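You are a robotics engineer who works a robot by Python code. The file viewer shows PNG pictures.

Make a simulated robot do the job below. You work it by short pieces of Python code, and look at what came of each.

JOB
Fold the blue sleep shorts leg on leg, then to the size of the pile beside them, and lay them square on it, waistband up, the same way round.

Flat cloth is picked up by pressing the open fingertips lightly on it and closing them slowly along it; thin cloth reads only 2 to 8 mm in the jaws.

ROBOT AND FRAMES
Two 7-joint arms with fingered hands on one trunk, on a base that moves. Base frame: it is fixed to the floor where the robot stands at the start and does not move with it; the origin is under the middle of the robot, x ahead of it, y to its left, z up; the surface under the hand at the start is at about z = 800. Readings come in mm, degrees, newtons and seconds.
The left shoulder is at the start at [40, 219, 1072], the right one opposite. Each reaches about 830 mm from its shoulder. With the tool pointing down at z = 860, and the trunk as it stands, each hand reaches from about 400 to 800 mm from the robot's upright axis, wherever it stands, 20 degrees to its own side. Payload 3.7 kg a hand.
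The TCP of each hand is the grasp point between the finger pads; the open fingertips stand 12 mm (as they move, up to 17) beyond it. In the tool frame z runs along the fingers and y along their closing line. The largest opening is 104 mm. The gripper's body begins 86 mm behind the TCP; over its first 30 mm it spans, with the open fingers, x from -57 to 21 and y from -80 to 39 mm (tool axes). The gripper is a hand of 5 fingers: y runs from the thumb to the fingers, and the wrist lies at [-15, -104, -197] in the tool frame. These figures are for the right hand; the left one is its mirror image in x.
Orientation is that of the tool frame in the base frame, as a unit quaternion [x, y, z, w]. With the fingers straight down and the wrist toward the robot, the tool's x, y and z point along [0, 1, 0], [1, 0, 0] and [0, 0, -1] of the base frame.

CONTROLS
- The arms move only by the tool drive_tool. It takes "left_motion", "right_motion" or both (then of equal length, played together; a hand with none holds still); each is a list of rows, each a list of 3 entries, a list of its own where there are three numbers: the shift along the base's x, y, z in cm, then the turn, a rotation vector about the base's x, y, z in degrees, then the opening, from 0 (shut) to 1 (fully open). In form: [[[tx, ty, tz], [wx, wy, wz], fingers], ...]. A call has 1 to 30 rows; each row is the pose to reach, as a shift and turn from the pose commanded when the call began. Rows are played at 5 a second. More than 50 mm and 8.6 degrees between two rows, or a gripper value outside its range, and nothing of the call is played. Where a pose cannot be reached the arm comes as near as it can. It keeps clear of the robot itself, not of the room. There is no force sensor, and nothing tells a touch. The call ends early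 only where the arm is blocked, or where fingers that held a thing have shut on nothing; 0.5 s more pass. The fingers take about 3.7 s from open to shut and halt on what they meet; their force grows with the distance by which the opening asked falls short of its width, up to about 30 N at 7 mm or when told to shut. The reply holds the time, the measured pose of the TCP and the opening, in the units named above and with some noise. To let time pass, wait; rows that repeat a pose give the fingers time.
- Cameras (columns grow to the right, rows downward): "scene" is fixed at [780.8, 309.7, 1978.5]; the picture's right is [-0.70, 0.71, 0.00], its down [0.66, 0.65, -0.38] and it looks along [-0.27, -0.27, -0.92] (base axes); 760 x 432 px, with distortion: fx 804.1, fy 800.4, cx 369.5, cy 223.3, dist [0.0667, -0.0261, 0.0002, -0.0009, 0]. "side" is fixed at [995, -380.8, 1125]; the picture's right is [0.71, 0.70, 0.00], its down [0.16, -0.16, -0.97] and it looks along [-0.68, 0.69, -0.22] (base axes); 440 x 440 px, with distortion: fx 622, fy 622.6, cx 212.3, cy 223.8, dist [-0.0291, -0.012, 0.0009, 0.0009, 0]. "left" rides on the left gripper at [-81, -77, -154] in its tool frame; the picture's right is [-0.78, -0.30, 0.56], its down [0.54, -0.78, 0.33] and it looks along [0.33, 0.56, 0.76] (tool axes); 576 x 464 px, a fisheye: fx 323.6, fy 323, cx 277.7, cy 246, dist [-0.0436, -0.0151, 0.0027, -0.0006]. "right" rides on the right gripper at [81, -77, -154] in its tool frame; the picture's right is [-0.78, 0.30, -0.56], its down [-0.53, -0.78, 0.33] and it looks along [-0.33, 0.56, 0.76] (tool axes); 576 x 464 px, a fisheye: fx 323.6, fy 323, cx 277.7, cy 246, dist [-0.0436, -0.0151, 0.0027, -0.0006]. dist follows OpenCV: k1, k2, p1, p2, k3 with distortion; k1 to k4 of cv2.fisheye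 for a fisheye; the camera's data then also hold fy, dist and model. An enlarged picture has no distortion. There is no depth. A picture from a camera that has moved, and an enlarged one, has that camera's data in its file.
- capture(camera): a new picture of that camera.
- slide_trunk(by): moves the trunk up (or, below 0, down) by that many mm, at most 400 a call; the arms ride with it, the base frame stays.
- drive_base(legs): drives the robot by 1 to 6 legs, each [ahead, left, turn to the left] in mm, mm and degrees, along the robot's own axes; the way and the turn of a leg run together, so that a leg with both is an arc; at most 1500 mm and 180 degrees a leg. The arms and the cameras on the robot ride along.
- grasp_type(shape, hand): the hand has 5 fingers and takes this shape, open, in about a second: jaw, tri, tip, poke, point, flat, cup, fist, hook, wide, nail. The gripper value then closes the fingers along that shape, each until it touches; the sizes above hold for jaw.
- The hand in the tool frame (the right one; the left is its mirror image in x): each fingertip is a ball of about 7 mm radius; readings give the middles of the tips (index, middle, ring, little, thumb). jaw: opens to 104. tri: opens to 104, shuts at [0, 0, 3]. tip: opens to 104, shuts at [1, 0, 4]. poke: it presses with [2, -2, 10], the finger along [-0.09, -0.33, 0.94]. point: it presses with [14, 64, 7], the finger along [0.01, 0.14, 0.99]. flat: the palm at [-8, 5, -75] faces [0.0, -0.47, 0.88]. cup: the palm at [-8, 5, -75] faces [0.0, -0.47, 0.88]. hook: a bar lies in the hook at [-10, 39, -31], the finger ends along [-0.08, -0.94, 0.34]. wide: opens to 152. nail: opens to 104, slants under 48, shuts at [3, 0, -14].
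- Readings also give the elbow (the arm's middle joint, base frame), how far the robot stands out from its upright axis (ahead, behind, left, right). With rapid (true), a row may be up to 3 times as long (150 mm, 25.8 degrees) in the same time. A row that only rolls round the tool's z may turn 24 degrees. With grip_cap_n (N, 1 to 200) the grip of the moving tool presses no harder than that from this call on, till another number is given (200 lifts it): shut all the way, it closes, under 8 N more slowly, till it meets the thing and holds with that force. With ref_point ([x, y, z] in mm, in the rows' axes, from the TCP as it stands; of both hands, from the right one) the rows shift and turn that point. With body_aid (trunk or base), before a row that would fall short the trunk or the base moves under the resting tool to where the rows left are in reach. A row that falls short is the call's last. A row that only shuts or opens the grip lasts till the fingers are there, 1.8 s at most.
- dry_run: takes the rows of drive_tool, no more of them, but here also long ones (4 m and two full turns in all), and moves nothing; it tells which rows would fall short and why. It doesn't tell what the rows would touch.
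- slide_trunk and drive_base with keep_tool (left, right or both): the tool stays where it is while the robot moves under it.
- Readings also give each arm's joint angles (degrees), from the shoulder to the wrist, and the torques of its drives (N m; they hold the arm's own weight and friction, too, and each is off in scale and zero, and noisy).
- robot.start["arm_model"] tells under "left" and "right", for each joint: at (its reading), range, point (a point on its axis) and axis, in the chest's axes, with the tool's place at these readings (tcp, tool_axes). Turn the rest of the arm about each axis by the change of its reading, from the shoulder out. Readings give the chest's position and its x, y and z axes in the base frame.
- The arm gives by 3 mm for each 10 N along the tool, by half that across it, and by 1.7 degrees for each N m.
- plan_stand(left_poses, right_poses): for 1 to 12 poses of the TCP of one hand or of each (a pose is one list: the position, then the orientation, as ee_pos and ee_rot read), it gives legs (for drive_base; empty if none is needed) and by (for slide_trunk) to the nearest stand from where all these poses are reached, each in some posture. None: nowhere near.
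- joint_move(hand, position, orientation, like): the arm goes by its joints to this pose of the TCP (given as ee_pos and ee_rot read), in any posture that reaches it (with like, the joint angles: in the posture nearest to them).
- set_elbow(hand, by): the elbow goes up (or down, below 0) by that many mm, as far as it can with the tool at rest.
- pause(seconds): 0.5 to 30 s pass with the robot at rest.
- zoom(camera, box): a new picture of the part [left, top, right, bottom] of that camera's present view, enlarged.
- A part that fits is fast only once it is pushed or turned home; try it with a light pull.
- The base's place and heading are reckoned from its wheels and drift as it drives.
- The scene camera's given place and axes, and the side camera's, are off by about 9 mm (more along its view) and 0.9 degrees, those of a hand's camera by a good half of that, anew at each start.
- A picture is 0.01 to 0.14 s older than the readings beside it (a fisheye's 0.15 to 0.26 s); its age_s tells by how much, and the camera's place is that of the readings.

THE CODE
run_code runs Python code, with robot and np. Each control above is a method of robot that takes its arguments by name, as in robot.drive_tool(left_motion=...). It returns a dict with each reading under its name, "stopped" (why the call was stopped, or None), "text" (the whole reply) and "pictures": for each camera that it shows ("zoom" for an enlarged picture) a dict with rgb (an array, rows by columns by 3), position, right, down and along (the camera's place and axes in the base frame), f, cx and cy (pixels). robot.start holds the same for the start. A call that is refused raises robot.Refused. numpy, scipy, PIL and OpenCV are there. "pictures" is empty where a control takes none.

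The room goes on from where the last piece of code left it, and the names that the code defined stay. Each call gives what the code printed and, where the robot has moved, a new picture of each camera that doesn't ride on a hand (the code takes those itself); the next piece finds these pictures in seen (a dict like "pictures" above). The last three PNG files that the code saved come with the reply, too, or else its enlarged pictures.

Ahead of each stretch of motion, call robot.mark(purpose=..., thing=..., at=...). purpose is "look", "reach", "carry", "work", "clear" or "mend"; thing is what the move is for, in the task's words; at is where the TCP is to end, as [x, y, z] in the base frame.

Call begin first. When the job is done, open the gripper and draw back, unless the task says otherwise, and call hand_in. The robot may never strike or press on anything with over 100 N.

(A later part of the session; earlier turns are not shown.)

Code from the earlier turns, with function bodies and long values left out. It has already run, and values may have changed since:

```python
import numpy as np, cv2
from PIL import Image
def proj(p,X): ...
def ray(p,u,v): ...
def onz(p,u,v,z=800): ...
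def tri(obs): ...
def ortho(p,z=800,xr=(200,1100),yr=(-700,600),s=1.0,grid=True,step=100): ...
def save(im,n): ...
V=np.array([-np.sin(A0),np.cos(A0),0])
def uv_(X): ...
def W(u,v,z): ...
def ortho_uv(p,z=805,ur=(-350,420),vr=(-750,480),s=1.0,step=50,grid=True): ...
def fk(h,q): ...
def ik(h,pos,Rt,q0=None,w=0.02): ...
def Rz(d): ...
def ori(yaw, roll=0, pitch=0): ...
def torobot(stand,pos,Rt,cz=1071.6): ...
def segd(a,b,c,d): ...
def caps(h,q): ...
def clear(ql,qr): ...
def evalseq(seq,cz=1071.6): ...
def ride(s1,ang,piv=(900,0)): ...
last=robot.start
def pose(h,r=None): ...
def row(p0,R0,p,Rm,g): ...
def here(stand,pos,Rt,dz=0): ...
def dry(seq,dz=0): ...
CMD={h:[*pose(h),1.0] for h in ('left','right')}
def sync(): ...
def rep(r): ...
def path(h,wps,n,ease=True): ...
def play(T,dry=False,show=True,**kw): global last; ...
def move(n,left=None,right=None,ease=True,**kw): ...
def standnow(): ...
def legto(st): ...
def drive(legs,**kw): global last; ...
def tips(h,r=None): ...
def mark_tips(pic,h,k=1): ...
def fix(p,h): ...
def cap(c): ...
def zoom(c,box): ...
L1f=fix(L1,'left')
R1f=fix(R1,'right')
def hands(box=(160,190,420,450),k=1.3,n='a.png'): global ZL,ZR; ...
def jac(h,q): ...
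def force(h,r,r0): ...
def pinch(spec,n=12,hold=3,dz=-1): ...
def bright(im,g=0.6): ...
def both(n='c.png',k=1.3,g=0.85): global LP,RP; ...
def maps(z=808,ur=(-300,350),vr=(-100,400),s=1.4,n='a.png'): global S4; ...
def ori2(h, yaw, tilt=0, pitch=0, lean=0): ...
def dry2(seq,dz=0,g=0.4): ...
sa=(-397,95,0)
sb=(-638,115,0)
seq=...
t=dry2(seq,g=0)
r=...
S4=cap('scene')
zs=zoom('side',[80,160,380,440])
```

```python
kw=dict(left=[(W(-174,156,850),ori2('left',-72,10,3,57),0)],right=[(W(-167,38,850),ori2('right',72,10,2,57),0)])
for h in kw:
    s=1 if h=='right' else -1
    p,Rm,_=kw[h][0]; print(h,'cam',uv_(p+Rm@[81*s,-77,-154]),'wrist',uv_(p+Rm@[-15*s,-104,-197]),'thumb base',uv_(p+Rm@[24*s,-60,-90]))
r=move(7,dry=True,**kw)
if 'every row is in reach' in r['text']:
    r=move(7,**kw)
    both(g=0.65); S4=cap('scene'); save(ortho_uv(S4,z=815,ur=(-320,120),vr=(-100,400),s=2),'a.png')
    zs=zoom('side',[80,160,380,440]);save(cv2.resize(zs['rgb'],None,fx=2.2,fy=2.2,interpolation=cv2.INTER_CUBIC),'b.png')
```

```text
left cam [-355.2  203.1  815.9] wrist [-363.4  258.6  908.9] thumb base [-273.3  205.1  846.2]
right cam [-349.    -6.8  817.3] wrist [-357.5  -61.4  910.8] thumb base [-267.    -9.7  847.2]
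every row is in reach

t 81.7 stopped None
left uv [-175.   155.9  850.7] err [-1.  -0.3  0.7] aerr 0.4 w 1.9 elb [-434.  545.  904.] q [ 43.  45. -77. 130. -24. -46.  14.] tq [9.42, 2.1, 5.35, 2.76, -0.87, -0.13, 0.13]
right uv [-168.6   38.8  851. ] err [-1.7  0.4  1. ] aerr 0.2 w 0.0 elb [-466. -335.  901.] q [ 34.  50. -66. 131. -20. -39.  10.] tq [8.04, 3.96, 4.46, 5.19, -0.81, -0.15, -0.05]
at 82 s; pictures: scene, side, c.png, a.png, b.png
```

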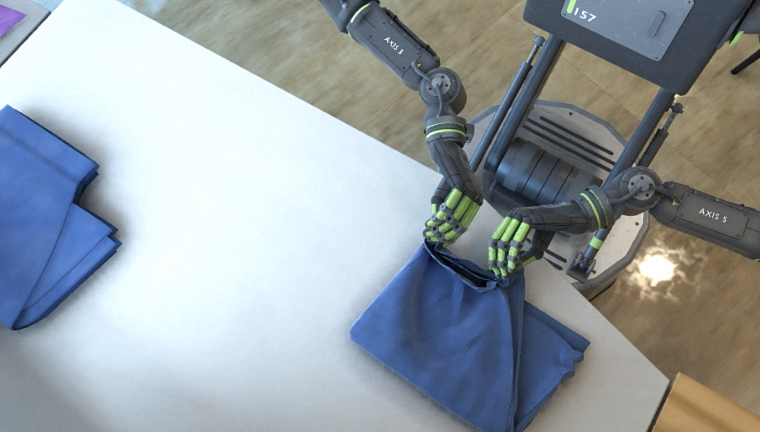

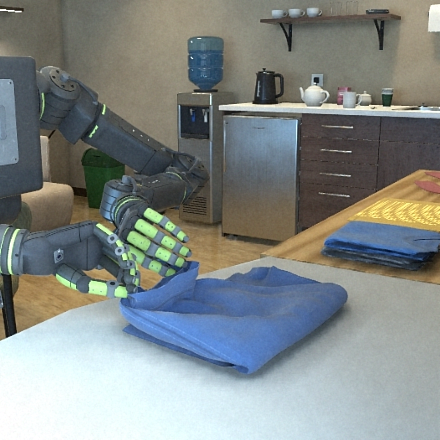

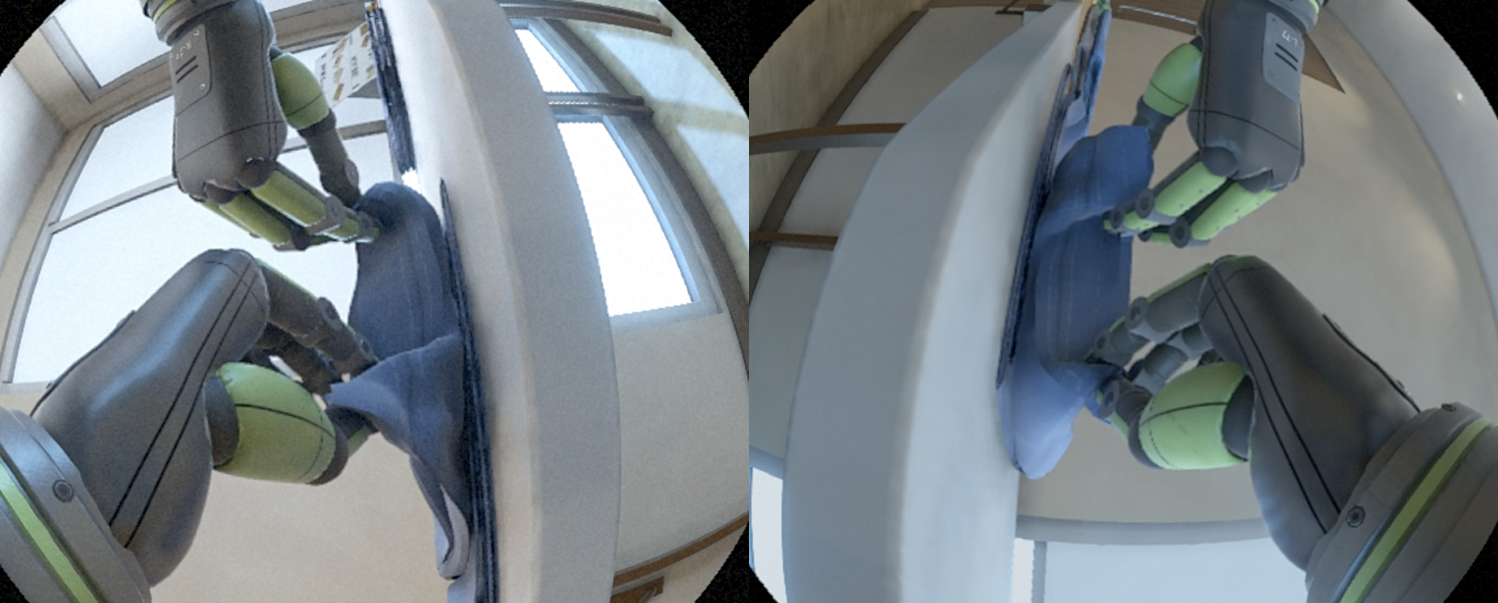

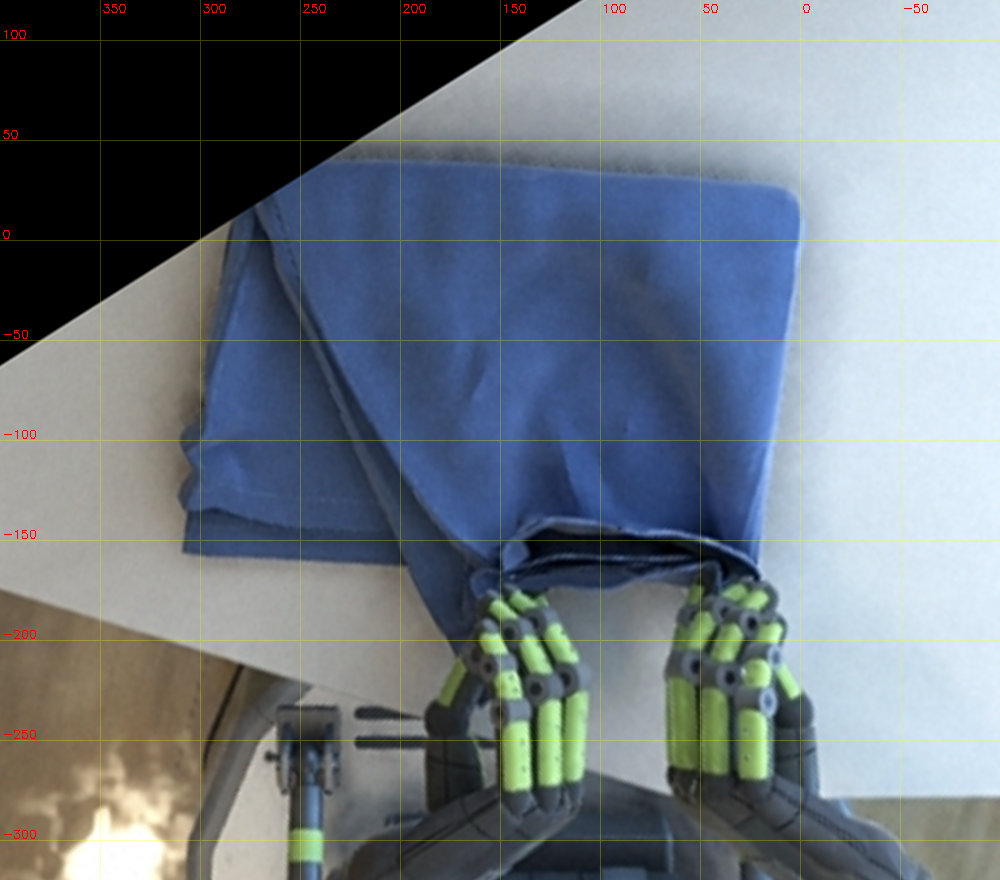

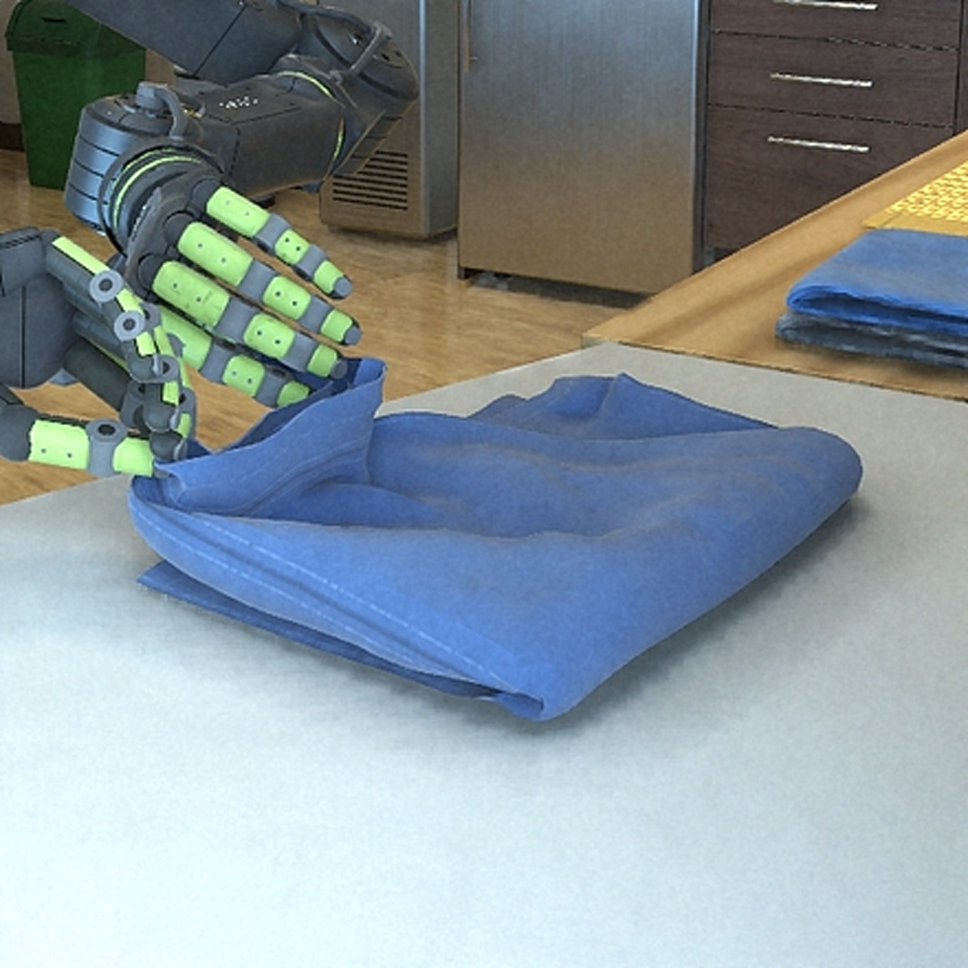

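```python
robot.mark(purpose='clear',thing='blue sleep shorts',at=W(-190,220,960).tolist())
def release(gs,wl,wr,n,off=None):
    T={}; sv={h:list(CMD[h]) for h in CMD}
    for h,w in (('left',wl),('right',wr)):
        if w is None: continue
        p,Rm,_=CMD[h]; o=np.zeros(3) if off is None else np.asarray(off[h])
        T[h]=[(p+o*(i+1)/len(gs),Rm,g) for i,g in enumerate(gs)]
        CMD[h]=list(T[h][-1]); T[h]+=path(h,w,n); CMD[h]=sv[h]
    return T
T=release((0.08,0.16,0.24,0.3,0.3),[(W(-222,172,868),ori2('left',-72,10,3,52),0.35),(W(-190,225,955),ori2('left',-72,10,3,28),0.5)],[(W(-216,22,868),ori2('right',72,10,2,52),0.35),(W(-185,-15,955),ori2('right',72,10,2,28),0.5)],11,{'left':V*6,'right':-V*6})
r=play(T,dry=True)
if 'every row is in reach' in r['text']:
    r=play(T)
    both(g=0.75); S4=cap('scene'); save(ortho_uv(S4,z=815,ur=(-320,120),vr=(-100,400),s=2),'a.png')
    zs=zoom('side',[80,160,380,440]);save(cv2.resize(zs['rgb'],None,fx=2.2,fy=2.2,interpolation=cv2.INTER_CUBIC),'b.png')
```

```text
every row is in reach

t 85.5 stopped None
left uv [-190.4  225.   955.9] err [-0.4 -0.1  0.9] aerr 0.3 w 51.3 elb [-427.  600. 1042.] q [ 76.  60. -69. 135.  55. -52.  -1.] tq [9.49, 1.37, 6.27, -0.35, -0.78, 0.74, 0.13]
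right uv [-185.9  -15.   955.6] err [-0.9 -0.2  0.6] aerr 0.2 w 51.0 elb [-438. -376. 1031.] q [ 71.  62. -62. 135.  59. -54.  -7.] tq [8.81, 1.68, 5.09, 0.73, -0.62, 0.86, 0.05]
at 85 s; pictures: scene, side, c.png, a.png, b.png
```

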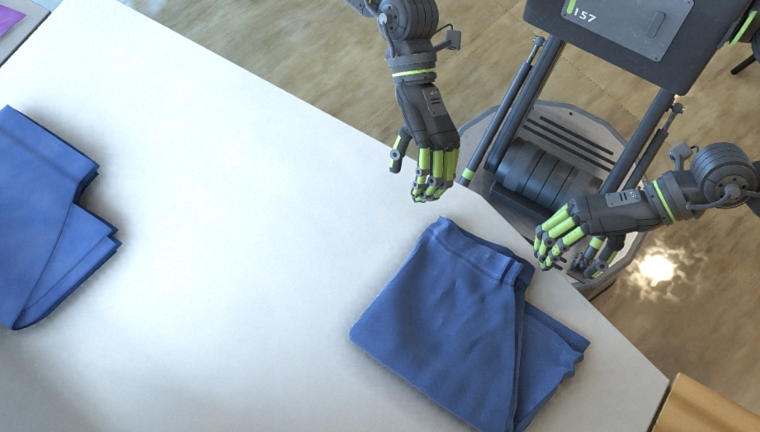

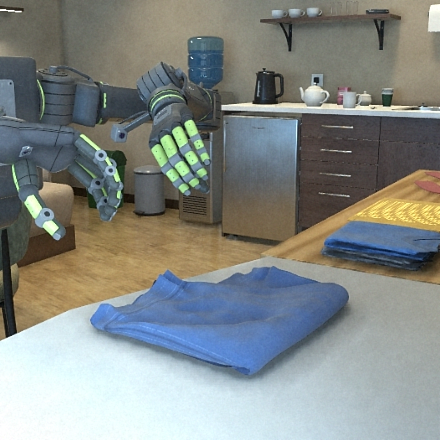

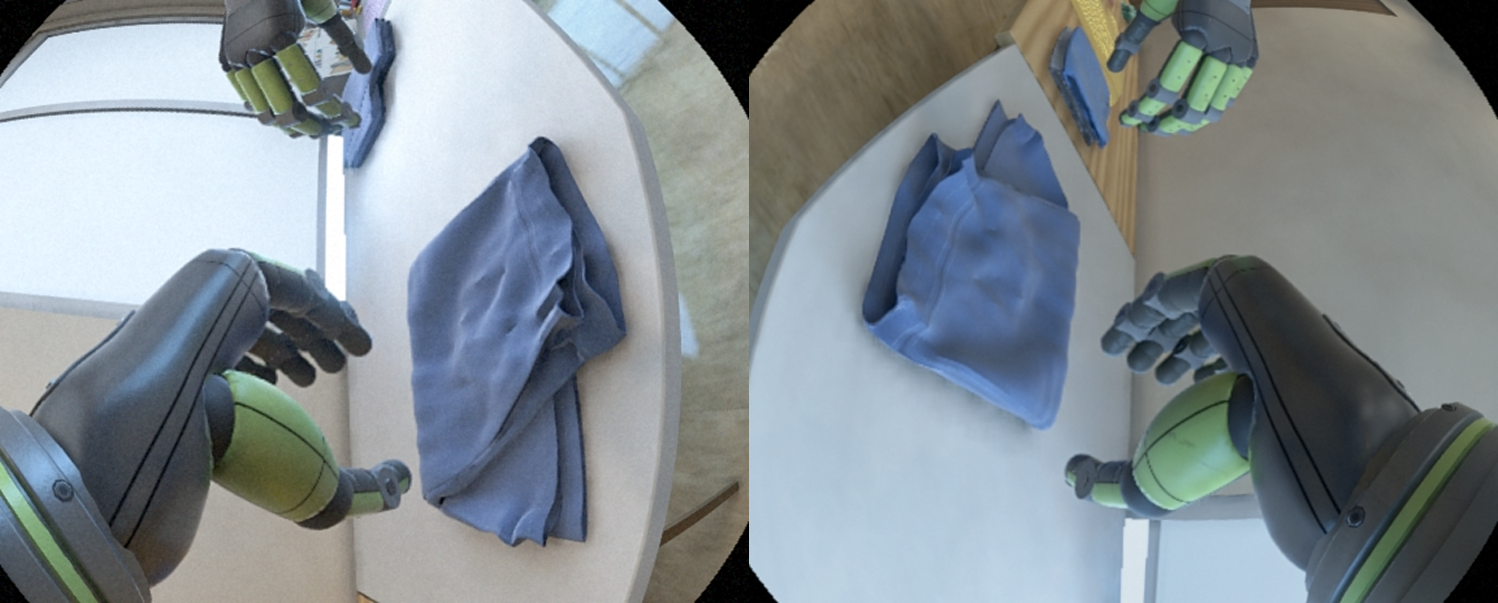

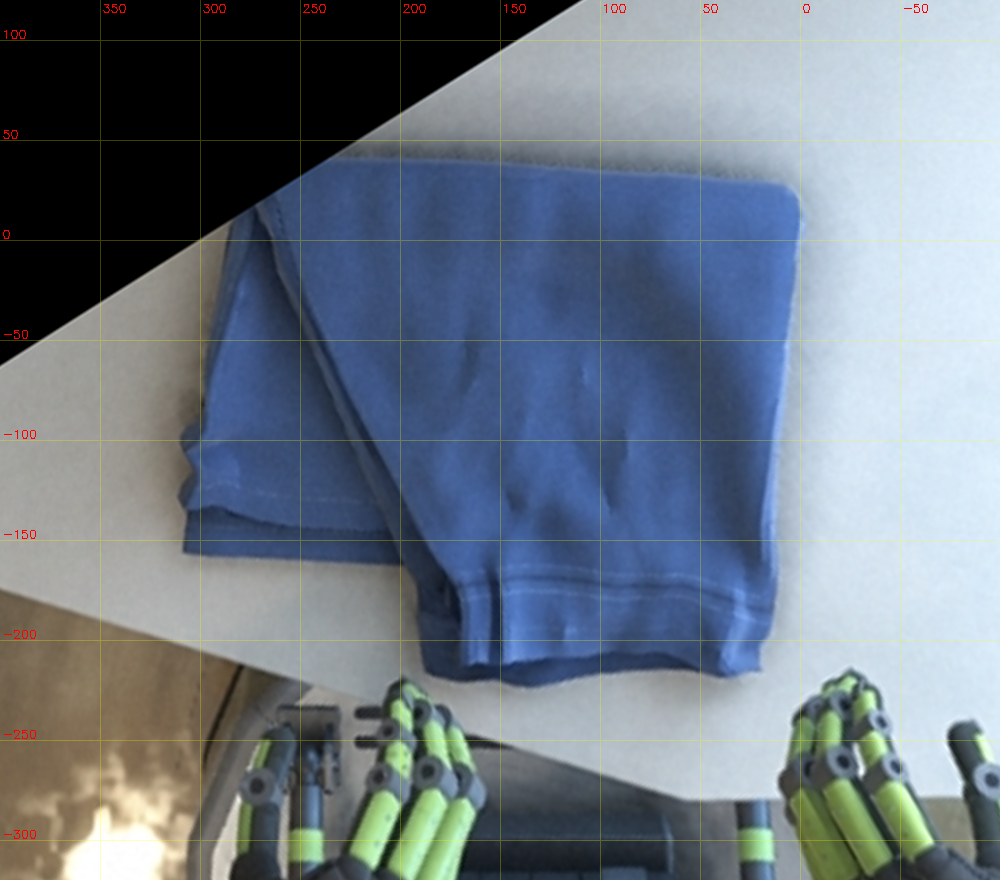

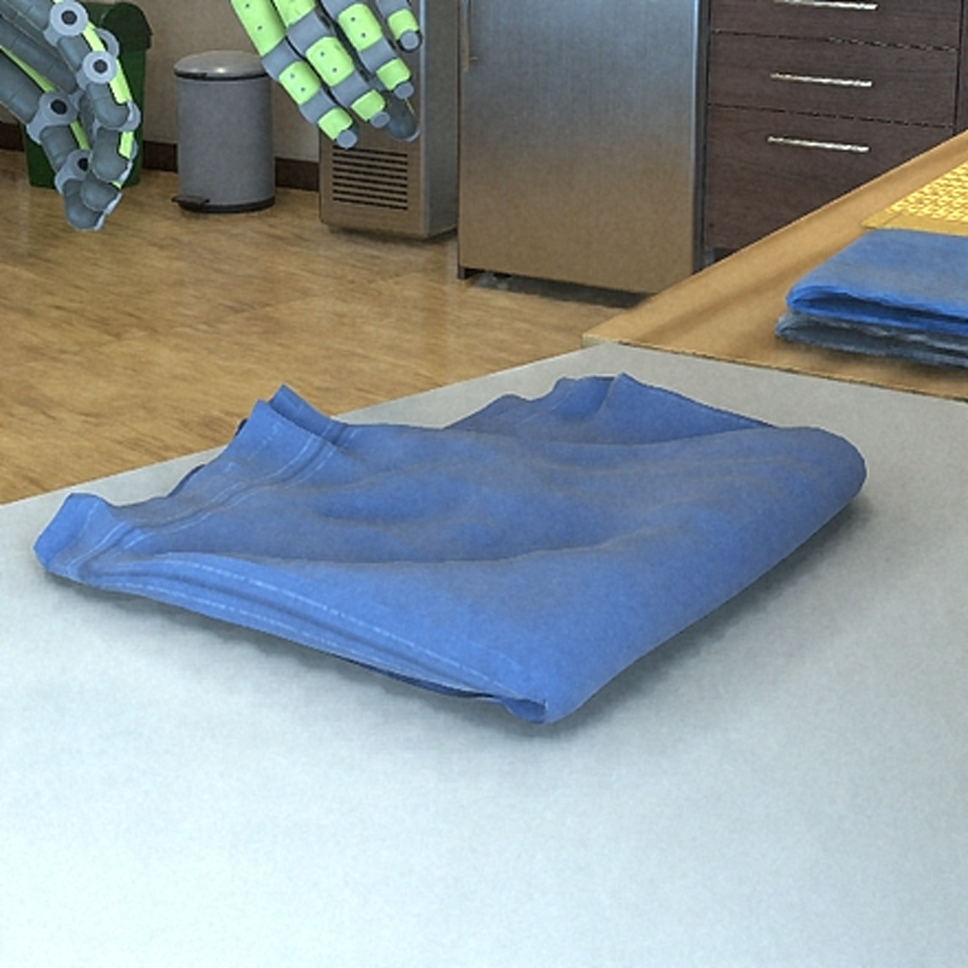

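```python
robot.mark(purpose='reach',thing='folded blue sleep shorts, the fold edge',at=W(28,242,812).tolist())
kw=dict(left=[(W(-70,238,945),ori2('left',-42,5,0,12),0.48),(W(26,242,872),ori2('left',-15,0,-4),0.48)],right=[(W(-75,15,945),ori2('right',40,5,0,12),0.48),(W(14,38,872),ori2('right',9,0,-4),0.48)])
r=move(13,dry=True,**kw)
if 'every row is in reach' in r['text']:
    r=move(13,**kw); both(g=0.75)
    save(bright(np.hstack([ortho_uv(p,z=818,ur=(-240,100),vr=(-40,330),s=2,step=20) for p in (LP,RP)]),0.7),'a.png')
    print(np.array([uv_(x) for x in tips('left')]),np.array([uv_(x) for x in tips('right')]))
    zs=zoom('side',[180,220,400,400]);save(cv2.resize(zs['rgb'],None,fx=2.2,fy=2.2,interpolation=cv2.INTER_CUBIC),'b.png')
```

```text
every row is in reach

t 88.6 stopped None
left uv [ 24.9 242.1 872.3] err [-1.1 -0.1  0.3] aerr 0.2 w 50.5 elb [-302.  443. 1037.] q [ 81.  23. -72.  64.  63. -69.  24.] tq [19.54, 0.23, 5.88, 1.24, -0.49, 0.56, 0.24]
right uv [ 13.3  39.3 872.3] err [-1.   1.2  0.3] aerr 0.3 w 50.0 elb [-293. -178. 1018.] q [ 78.  17. -66.  67.  51. -76.  36.] tq [16.93, 0.15, 4.53, 3.9, -0.6, 0.51, 0.01]
[[ 53.9 228.3 866.3]
 [ 58.5 244.4 865.5]
 [ 64.5 260.6 869.6]
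 [ 69.8 273.4 881. ]
 [ -6.8 250.7 872.2]] [[ 43.2  49.7 866.8]
 [ 46.4  33.1 865.7]
 [ 49.9  17.3 869.1]
 [ 54.3   2.7 881.3]
 [-19.9  34.4 871. ]]
at 89 s; pictures: scene, side, c.png, a.png, b.png
```

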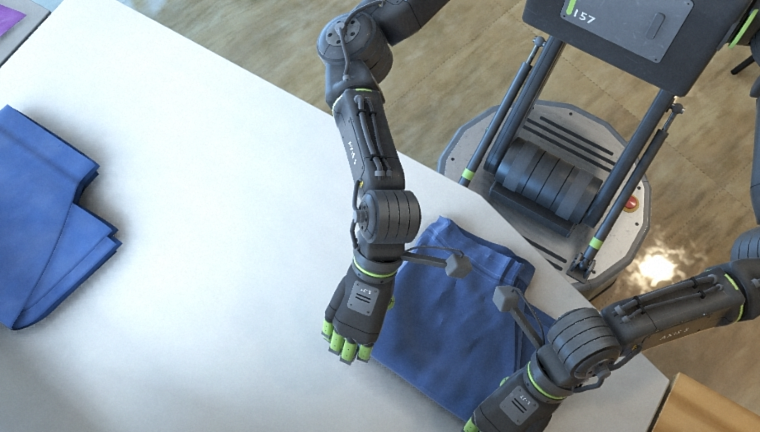

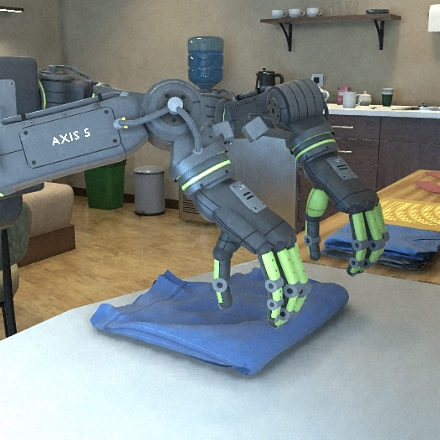

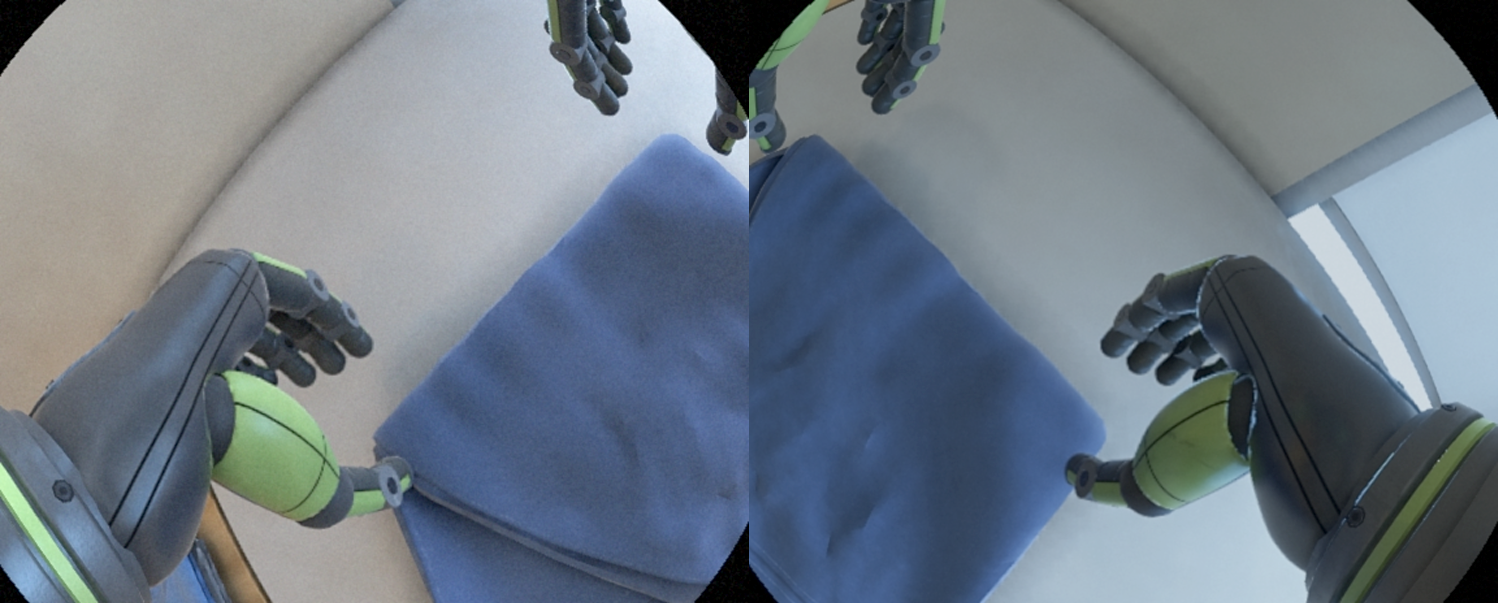

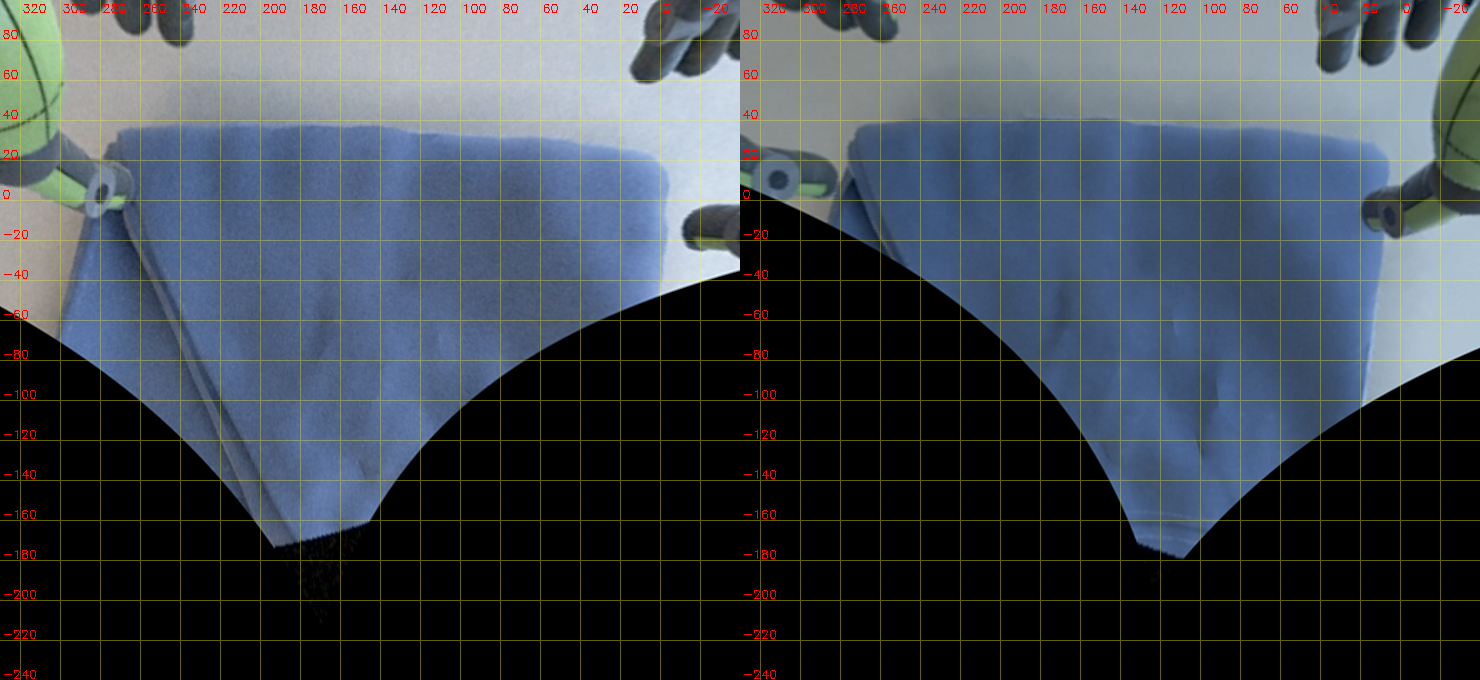

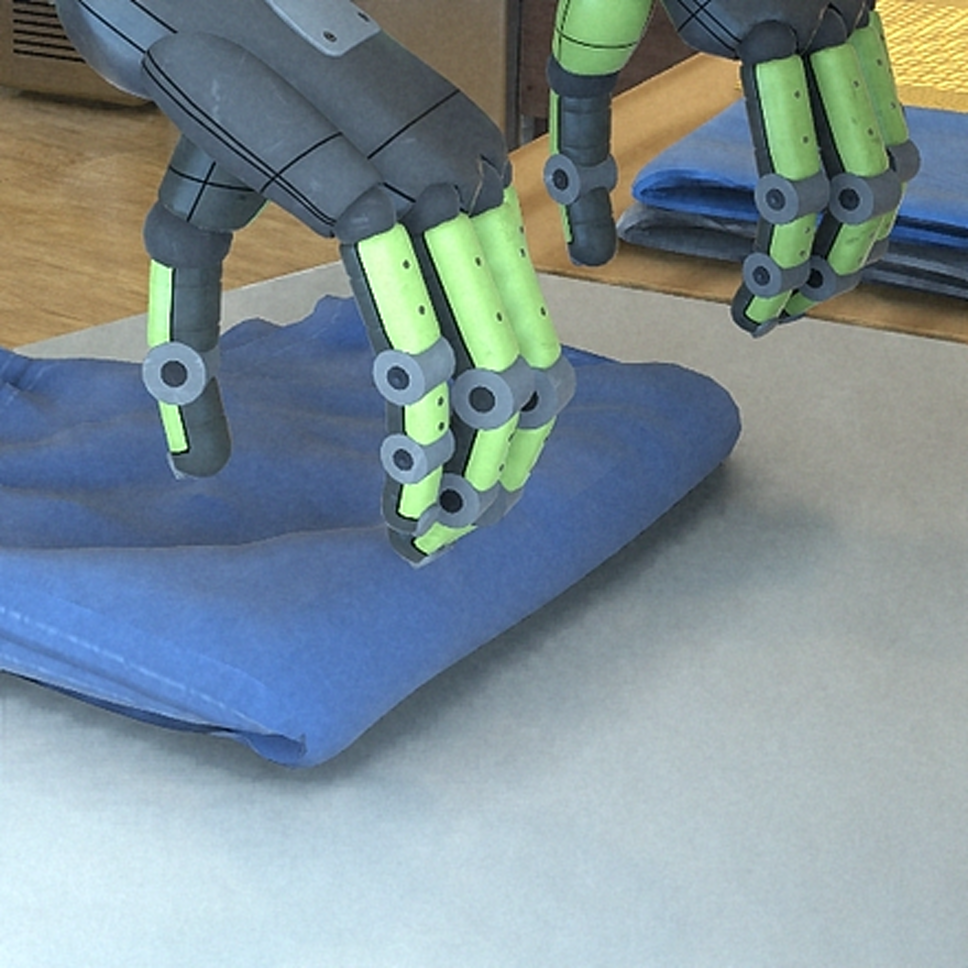

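```python
r0=last
r=move(8,left=[(W(27,237,812.5),ori2('left',-14,0,-4),0.48)],right=[(W(20,40,812.5),ori2('right',9,0,-4),0.48)])
print([force(h,r,r0).round(1) for h in ('left','right')],r['left_fingertips'],r['right_fingertips'])
print(np.array([uv_(x) for x in tips('left')]),np.array([uv_(x) for x in tips('right')]))
both(g=0.7)
zs=zoom('side',[180,250,400,410]);save(cv2.resize(zs['rgb'],None,fx=2.4,fy=2.4,interpolation=cv2.INTER_CUBIC),'b.png')
```

```text
t 90.6 stopped None
left uv [ 26.9 237.2 814.2] err [-0.1  0.2  1.7] aerr 0.3 w 50.5 elb [-305.  436. 1008.] q [ 76.  22. -74.  62.  59. -63.  26.] tq [16.86, -0.17, 5.47, 0.78, -0.28, 0.41, 0.07]
right uv [ 19.3  40.3 814.3] err [-0.7  0.2  1.8] aerr 0.3 w 50.0 elb [-297. -172.  994.] q [ 73.  16. -69.  63.  49. -69.  36.] tq [15.57, -0.83, 3.93, 3.47, -0.5, 0.44, 0.0]
[array([-0.5,  0.8,  4. ]), array([-0.5, -1. ,  2.5])] [[-5.8, 31.9, 3.7], [10.9, 32.2, 4.4], [28.1, 33.5, 0.2], [41.8, 34.5, -11.3], [0.0, -32.8, 2.5]] [[5.6, 31.5, 3.2], [-11.3, 32.1, 4.4], [-27.5, 32.9, 1.0], [-42.7, 34.1, -11.3], [0.3, -33.4, 3.7]]
[[ 56.1 223.9 808.3]
 [ 60.4 240.  807.7]
 [ 66.2 256.3 811.9]
 [ 71.2 269.1 823.3]
 [ -5.  245.2 813.9]] [[ 49.2  50.8 808.8]
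 [ 52.4  34.2 807.7]
 [ 56.1  18.4 811.1]
 [ 60.5   3.8 823.3]
 [-13.9  35.3 813. ]]
at 91 s; pictures: scene, side, c.png, b.png
```

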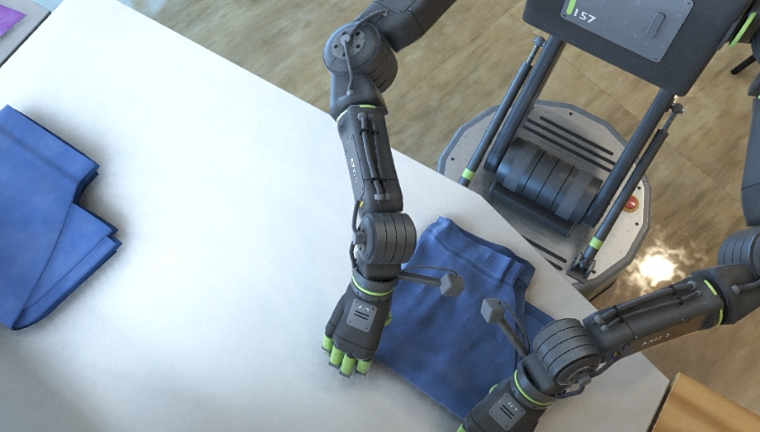

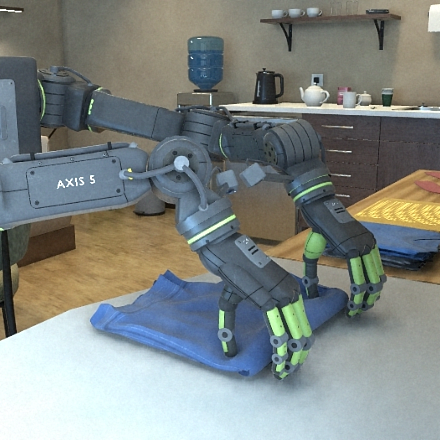

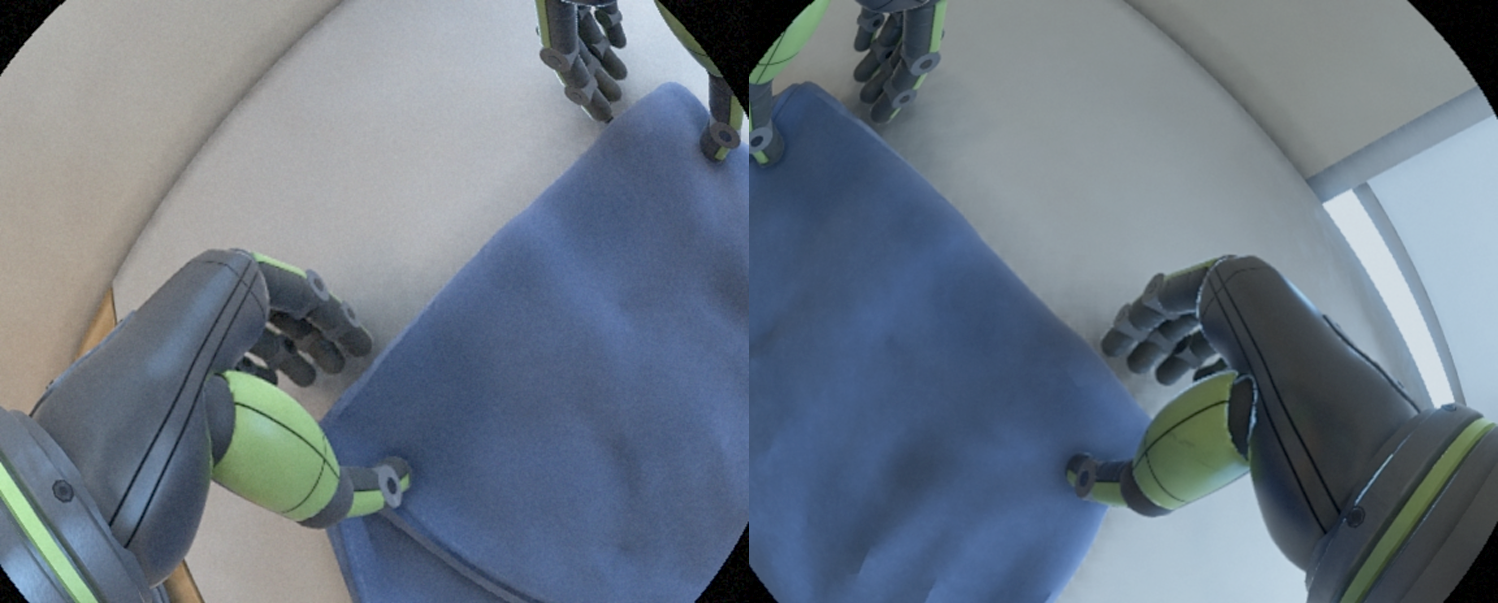

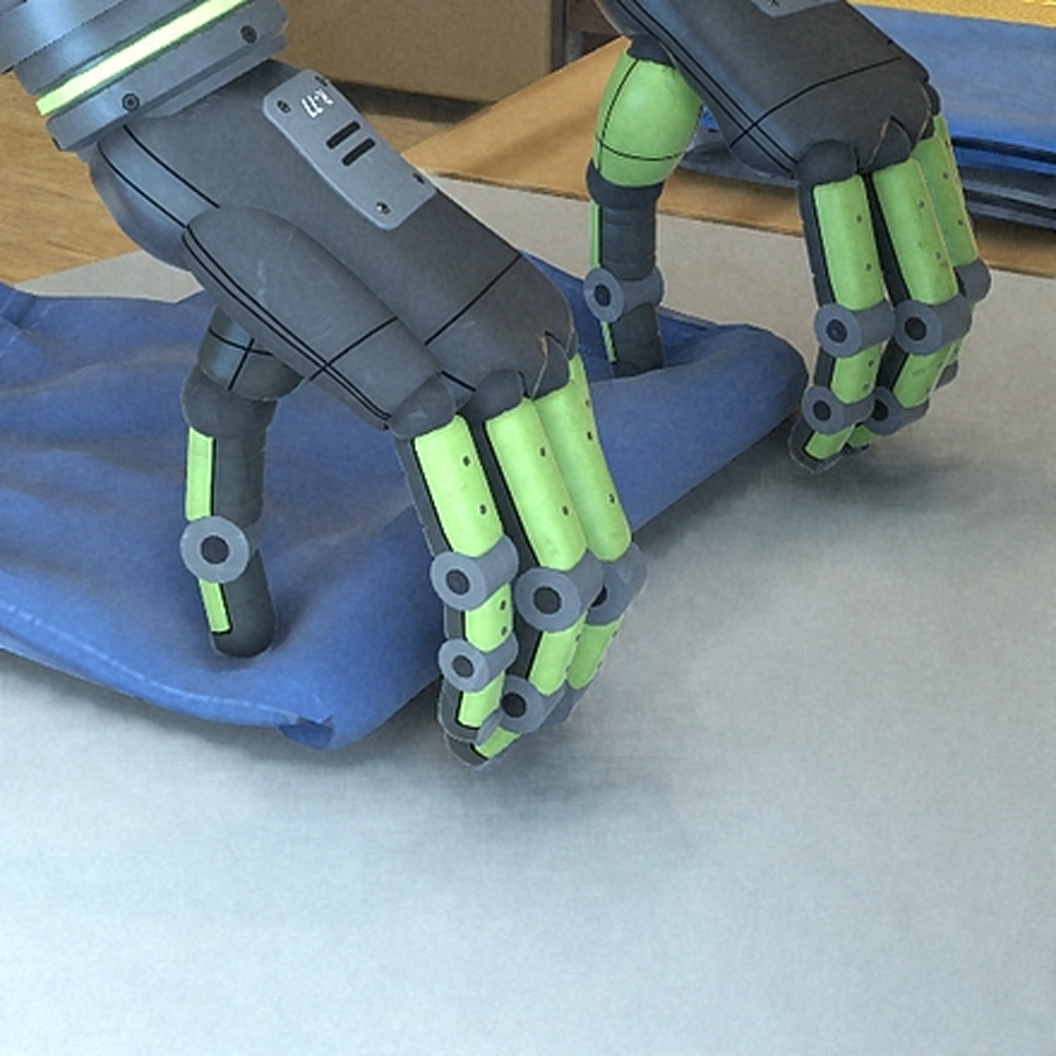

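```python
T={}
for h,yaw in (('left',-14),('right',9)):
    p0=CMD[h][0].copy(); yv=CMD[h][1][:,1]*np.array([1,1,0]); T[h]=[]
    for i in range(1,17):
        f=min(i/13,1)
        T[h].append((p0-yv*23*f,ori2(h,yaw,0,-4-7*f),0.48*(1-f)))
r=play(T,grip_cap_n=14)
print([force(h,r,r0).round(1) for h in ('left','right')],r['left_fingertips'],r['right_fingertips'])
both(g=0.7)
zs=zoom('side',[180,250,400,410]);save(cv2.resize(zs['rgb'],None,fx=2.4,fy=2.4,interpolation=cv2.INTER_CUBIC),'b.png')
hands(box=(190,200,400,410)); save(bright(np.array(Image.open('a.png')),0.6),'a.png')
```

```text
t 94.3 stopped None
left uv [  4.6 240.8 816.4] err [ 0.3 -1.8  3.9] aerr 0.3 w 10.0 elb [-302.  433. 1014.] q [ 77.  22. -73.  61.  63. -70.  25.] tq [15.5, 1.59, 3.26, -0.22, -0.7, -0.67, -0.12]
right uv [ -3.6  39.1 815.2] err [-1.5  2.5  2.7] aerr 0.2 w 14.3 elb [-296. -170.  998.] q [ 74.  15. -68.  62.  54. -76.  34.] tq [14.42, 1.47, 3.08, 1.84, -0.79, -0.69, -0.26]
[array([ 2.3, -3. ,  6. ]), array([2.4, 3.5, 3.5])] [[-6.0, 14.5, 4.7], [11.1, 12.5, 3.7], [27.1, 7.8, -0.4], [42.1, 8.4, -11.8], [-1.6, -7.4, 0.3]] [[6.4, 12.9, 2.2], [-11.2, 14.2, 2.1], [-27.1, 10.0, 1.4], [-43.3, 11.8, -11.3], [3.5, -7.5, 1.2]]
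at 94 s; pictures: scene, side, c.png, b.png, a.png
```

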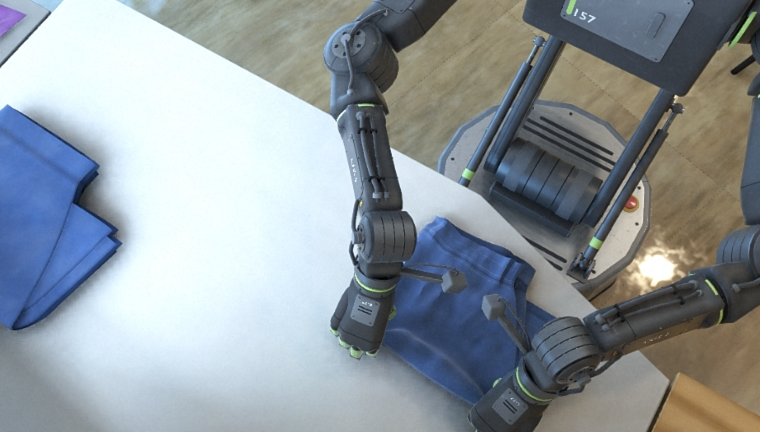

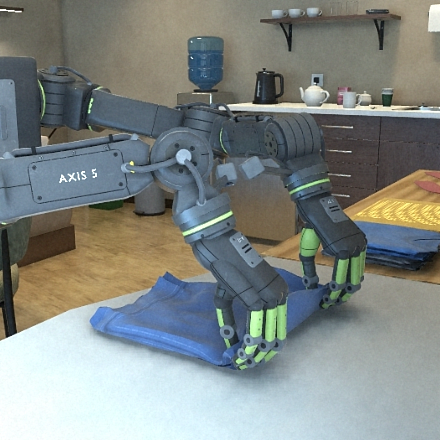

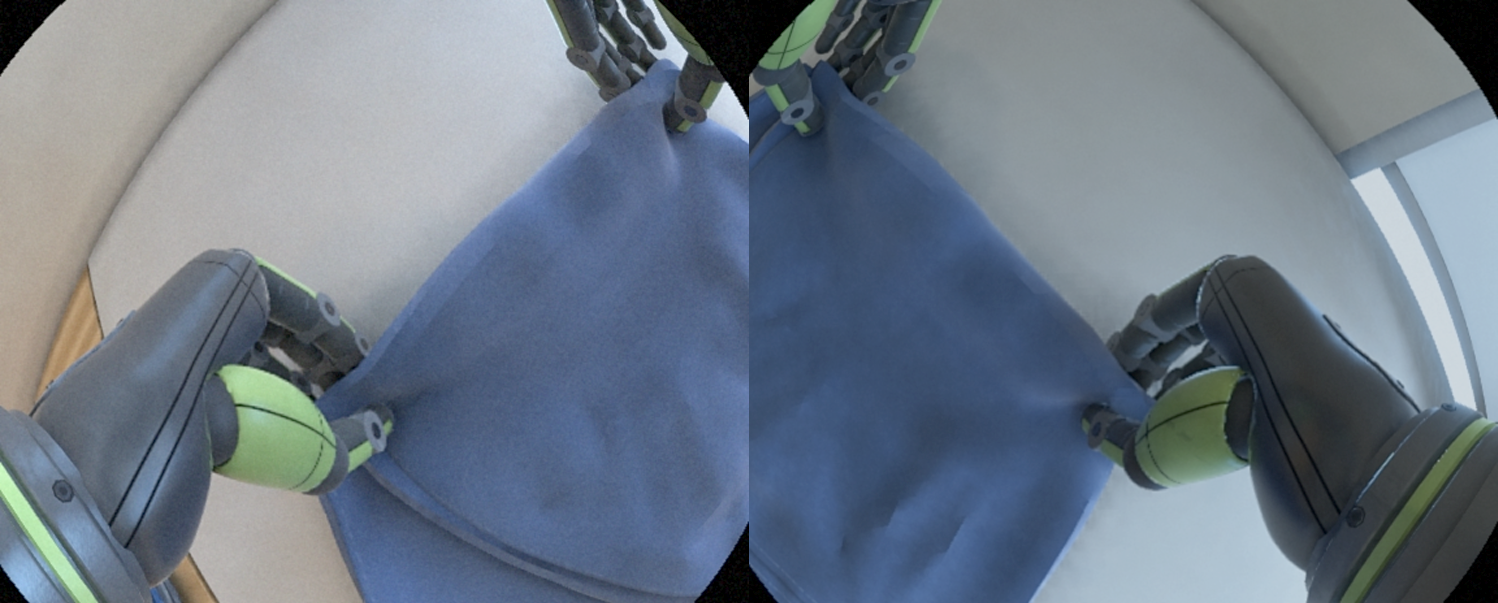

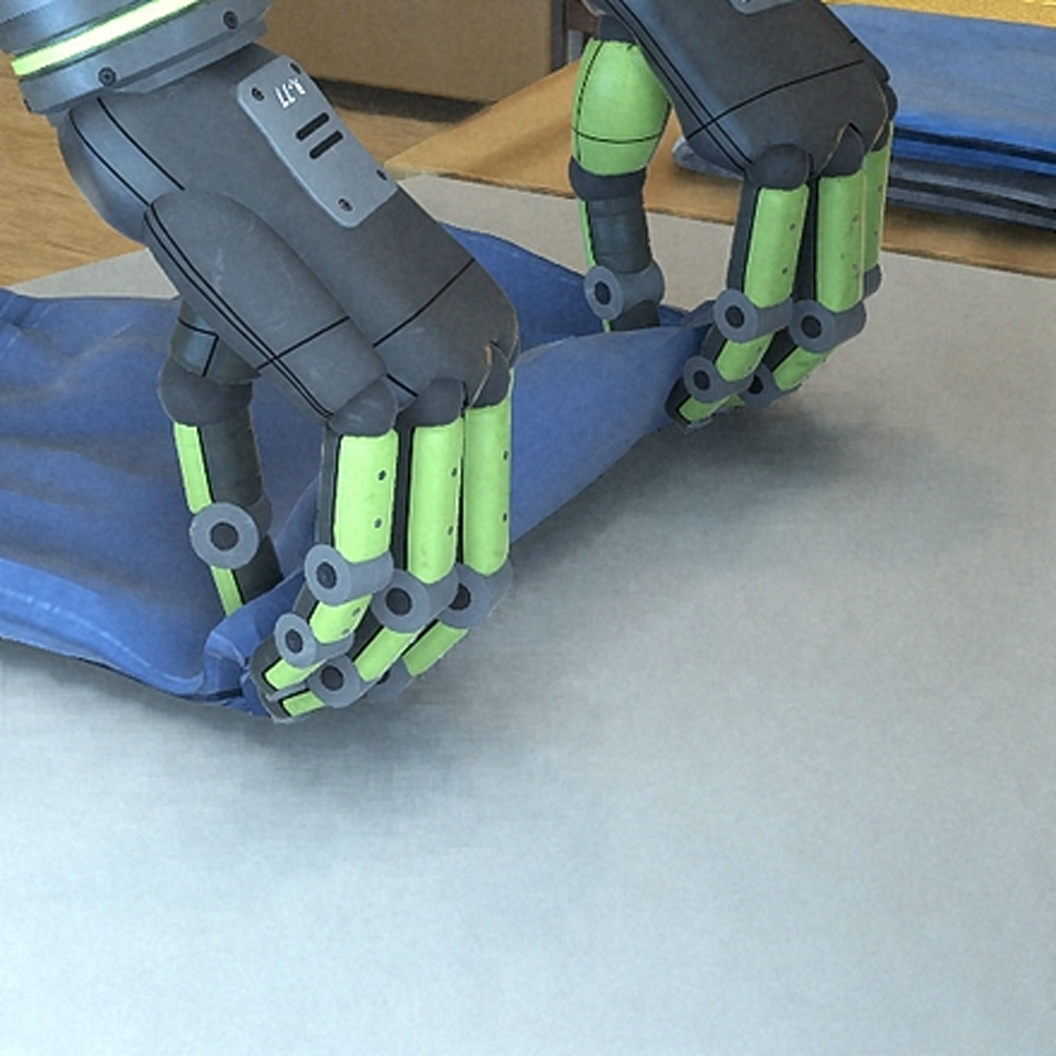

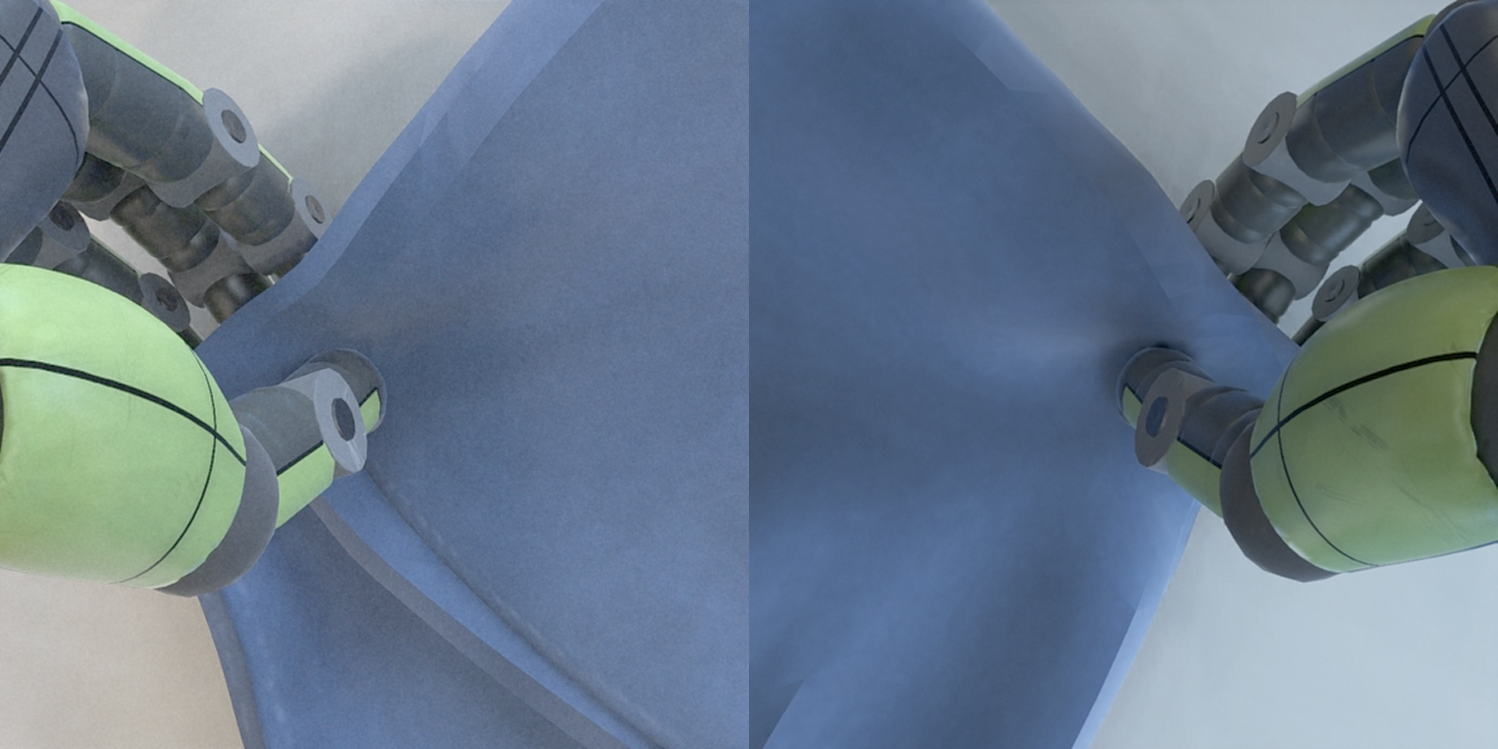

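```python
robot.mark(purpose='carry',thing='folded blue sleep shorts, onto the pile',at=W(262,-640,850).tolist())
kw=dict(left=[(W(-12,243,865),ori2('left',-14,0,-10),0),(W(-75,243,975),ori2('left',-13,0,-5),0),(W(-125,243,1065),ori2('left',-12,0,0),0),(W(-128,243,1120),ori2('left',-12,0,3),0)],
right=[(W(-18,37,865),ori2('right',9,0,-10),0),(W(-78,37,975),ori2('right',10,0,-5),0),(W(-126,37,1065),ori2('right',12,0,0),0),(W(-128,37,1120),ori2('right',12,0,3),0)])
r=move(18,dry=True,**kw)
if 'every row is in reach' in r['text']:
    r=move(18,**kw); both(g=0.7)
    zs=zoom('side',[40,60,340,380]);save(cv2.resize(zs['rgb'],None,fx=2.4,fy=2.4,interpolation=cv2.INTER_CUBIC),'b.png')
    print(r['left_fingertips'],r['right_fingertips'])
X,e=tri([(L1f,152/2,171/2),(R1f,1010/2,277/2)]);print('sign top left',uv_(X),e)
print('sign foot',uv_(onz(L1f,329/2,204/2,800)),'window foot',uv_(onz(L1f,800/2,115/2,0)),uv_(onz(L1f,1050/2,57/2,0)))
```

```text
every row is in reach

t 98.4 stopped None
left uv [-127.9  242.9 1119.6] err [ 0.1 -0.1 -0.4] aerr 0.1 w 9.5 elb [-337.  501. 1146.] q [103.  35. -61.  98.  74. -98.  46.] tq [15.51, -0.43, 6.17, -2.04, -1.0, 0.02, 0.03]
right uv [-129.8   38.6 1119.8] err [-2.1  1.1 -0.2] aerr 0.4 w 10.5 elb [-311. -227. 1141.] q [ 101.   26.  -58.   96.   69. -103.   50.] tq [13.92, 0.7, 4.89, -0.92, -1.33, 0.15, -0.17]
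[[-6.7, 13.0, 3.7], [10.7, 12.5, 3.5], [28.0, 6.4, 1.2], [41.1, 8.5, -12.4], [-1.6, -6.9, 1.2]] [[6.4, 11.5, 4.2], [-10.2, 11.5, 3.3], [-28.2, 6.4, 1.0], [-43.0, 9.1, -11.8], [2.9, -8.1, 2.4]]
sign top left [ 387.1 -802.3 1069.6] [7.9, 7.9]
sign foot [ 251.5 -830.3  800. ] window foot [ -391.7 -1663.1     0. ] [-1293.  -1715.5     0. ]
at 99 s; pictures: scene, side, c.png, b.png
```

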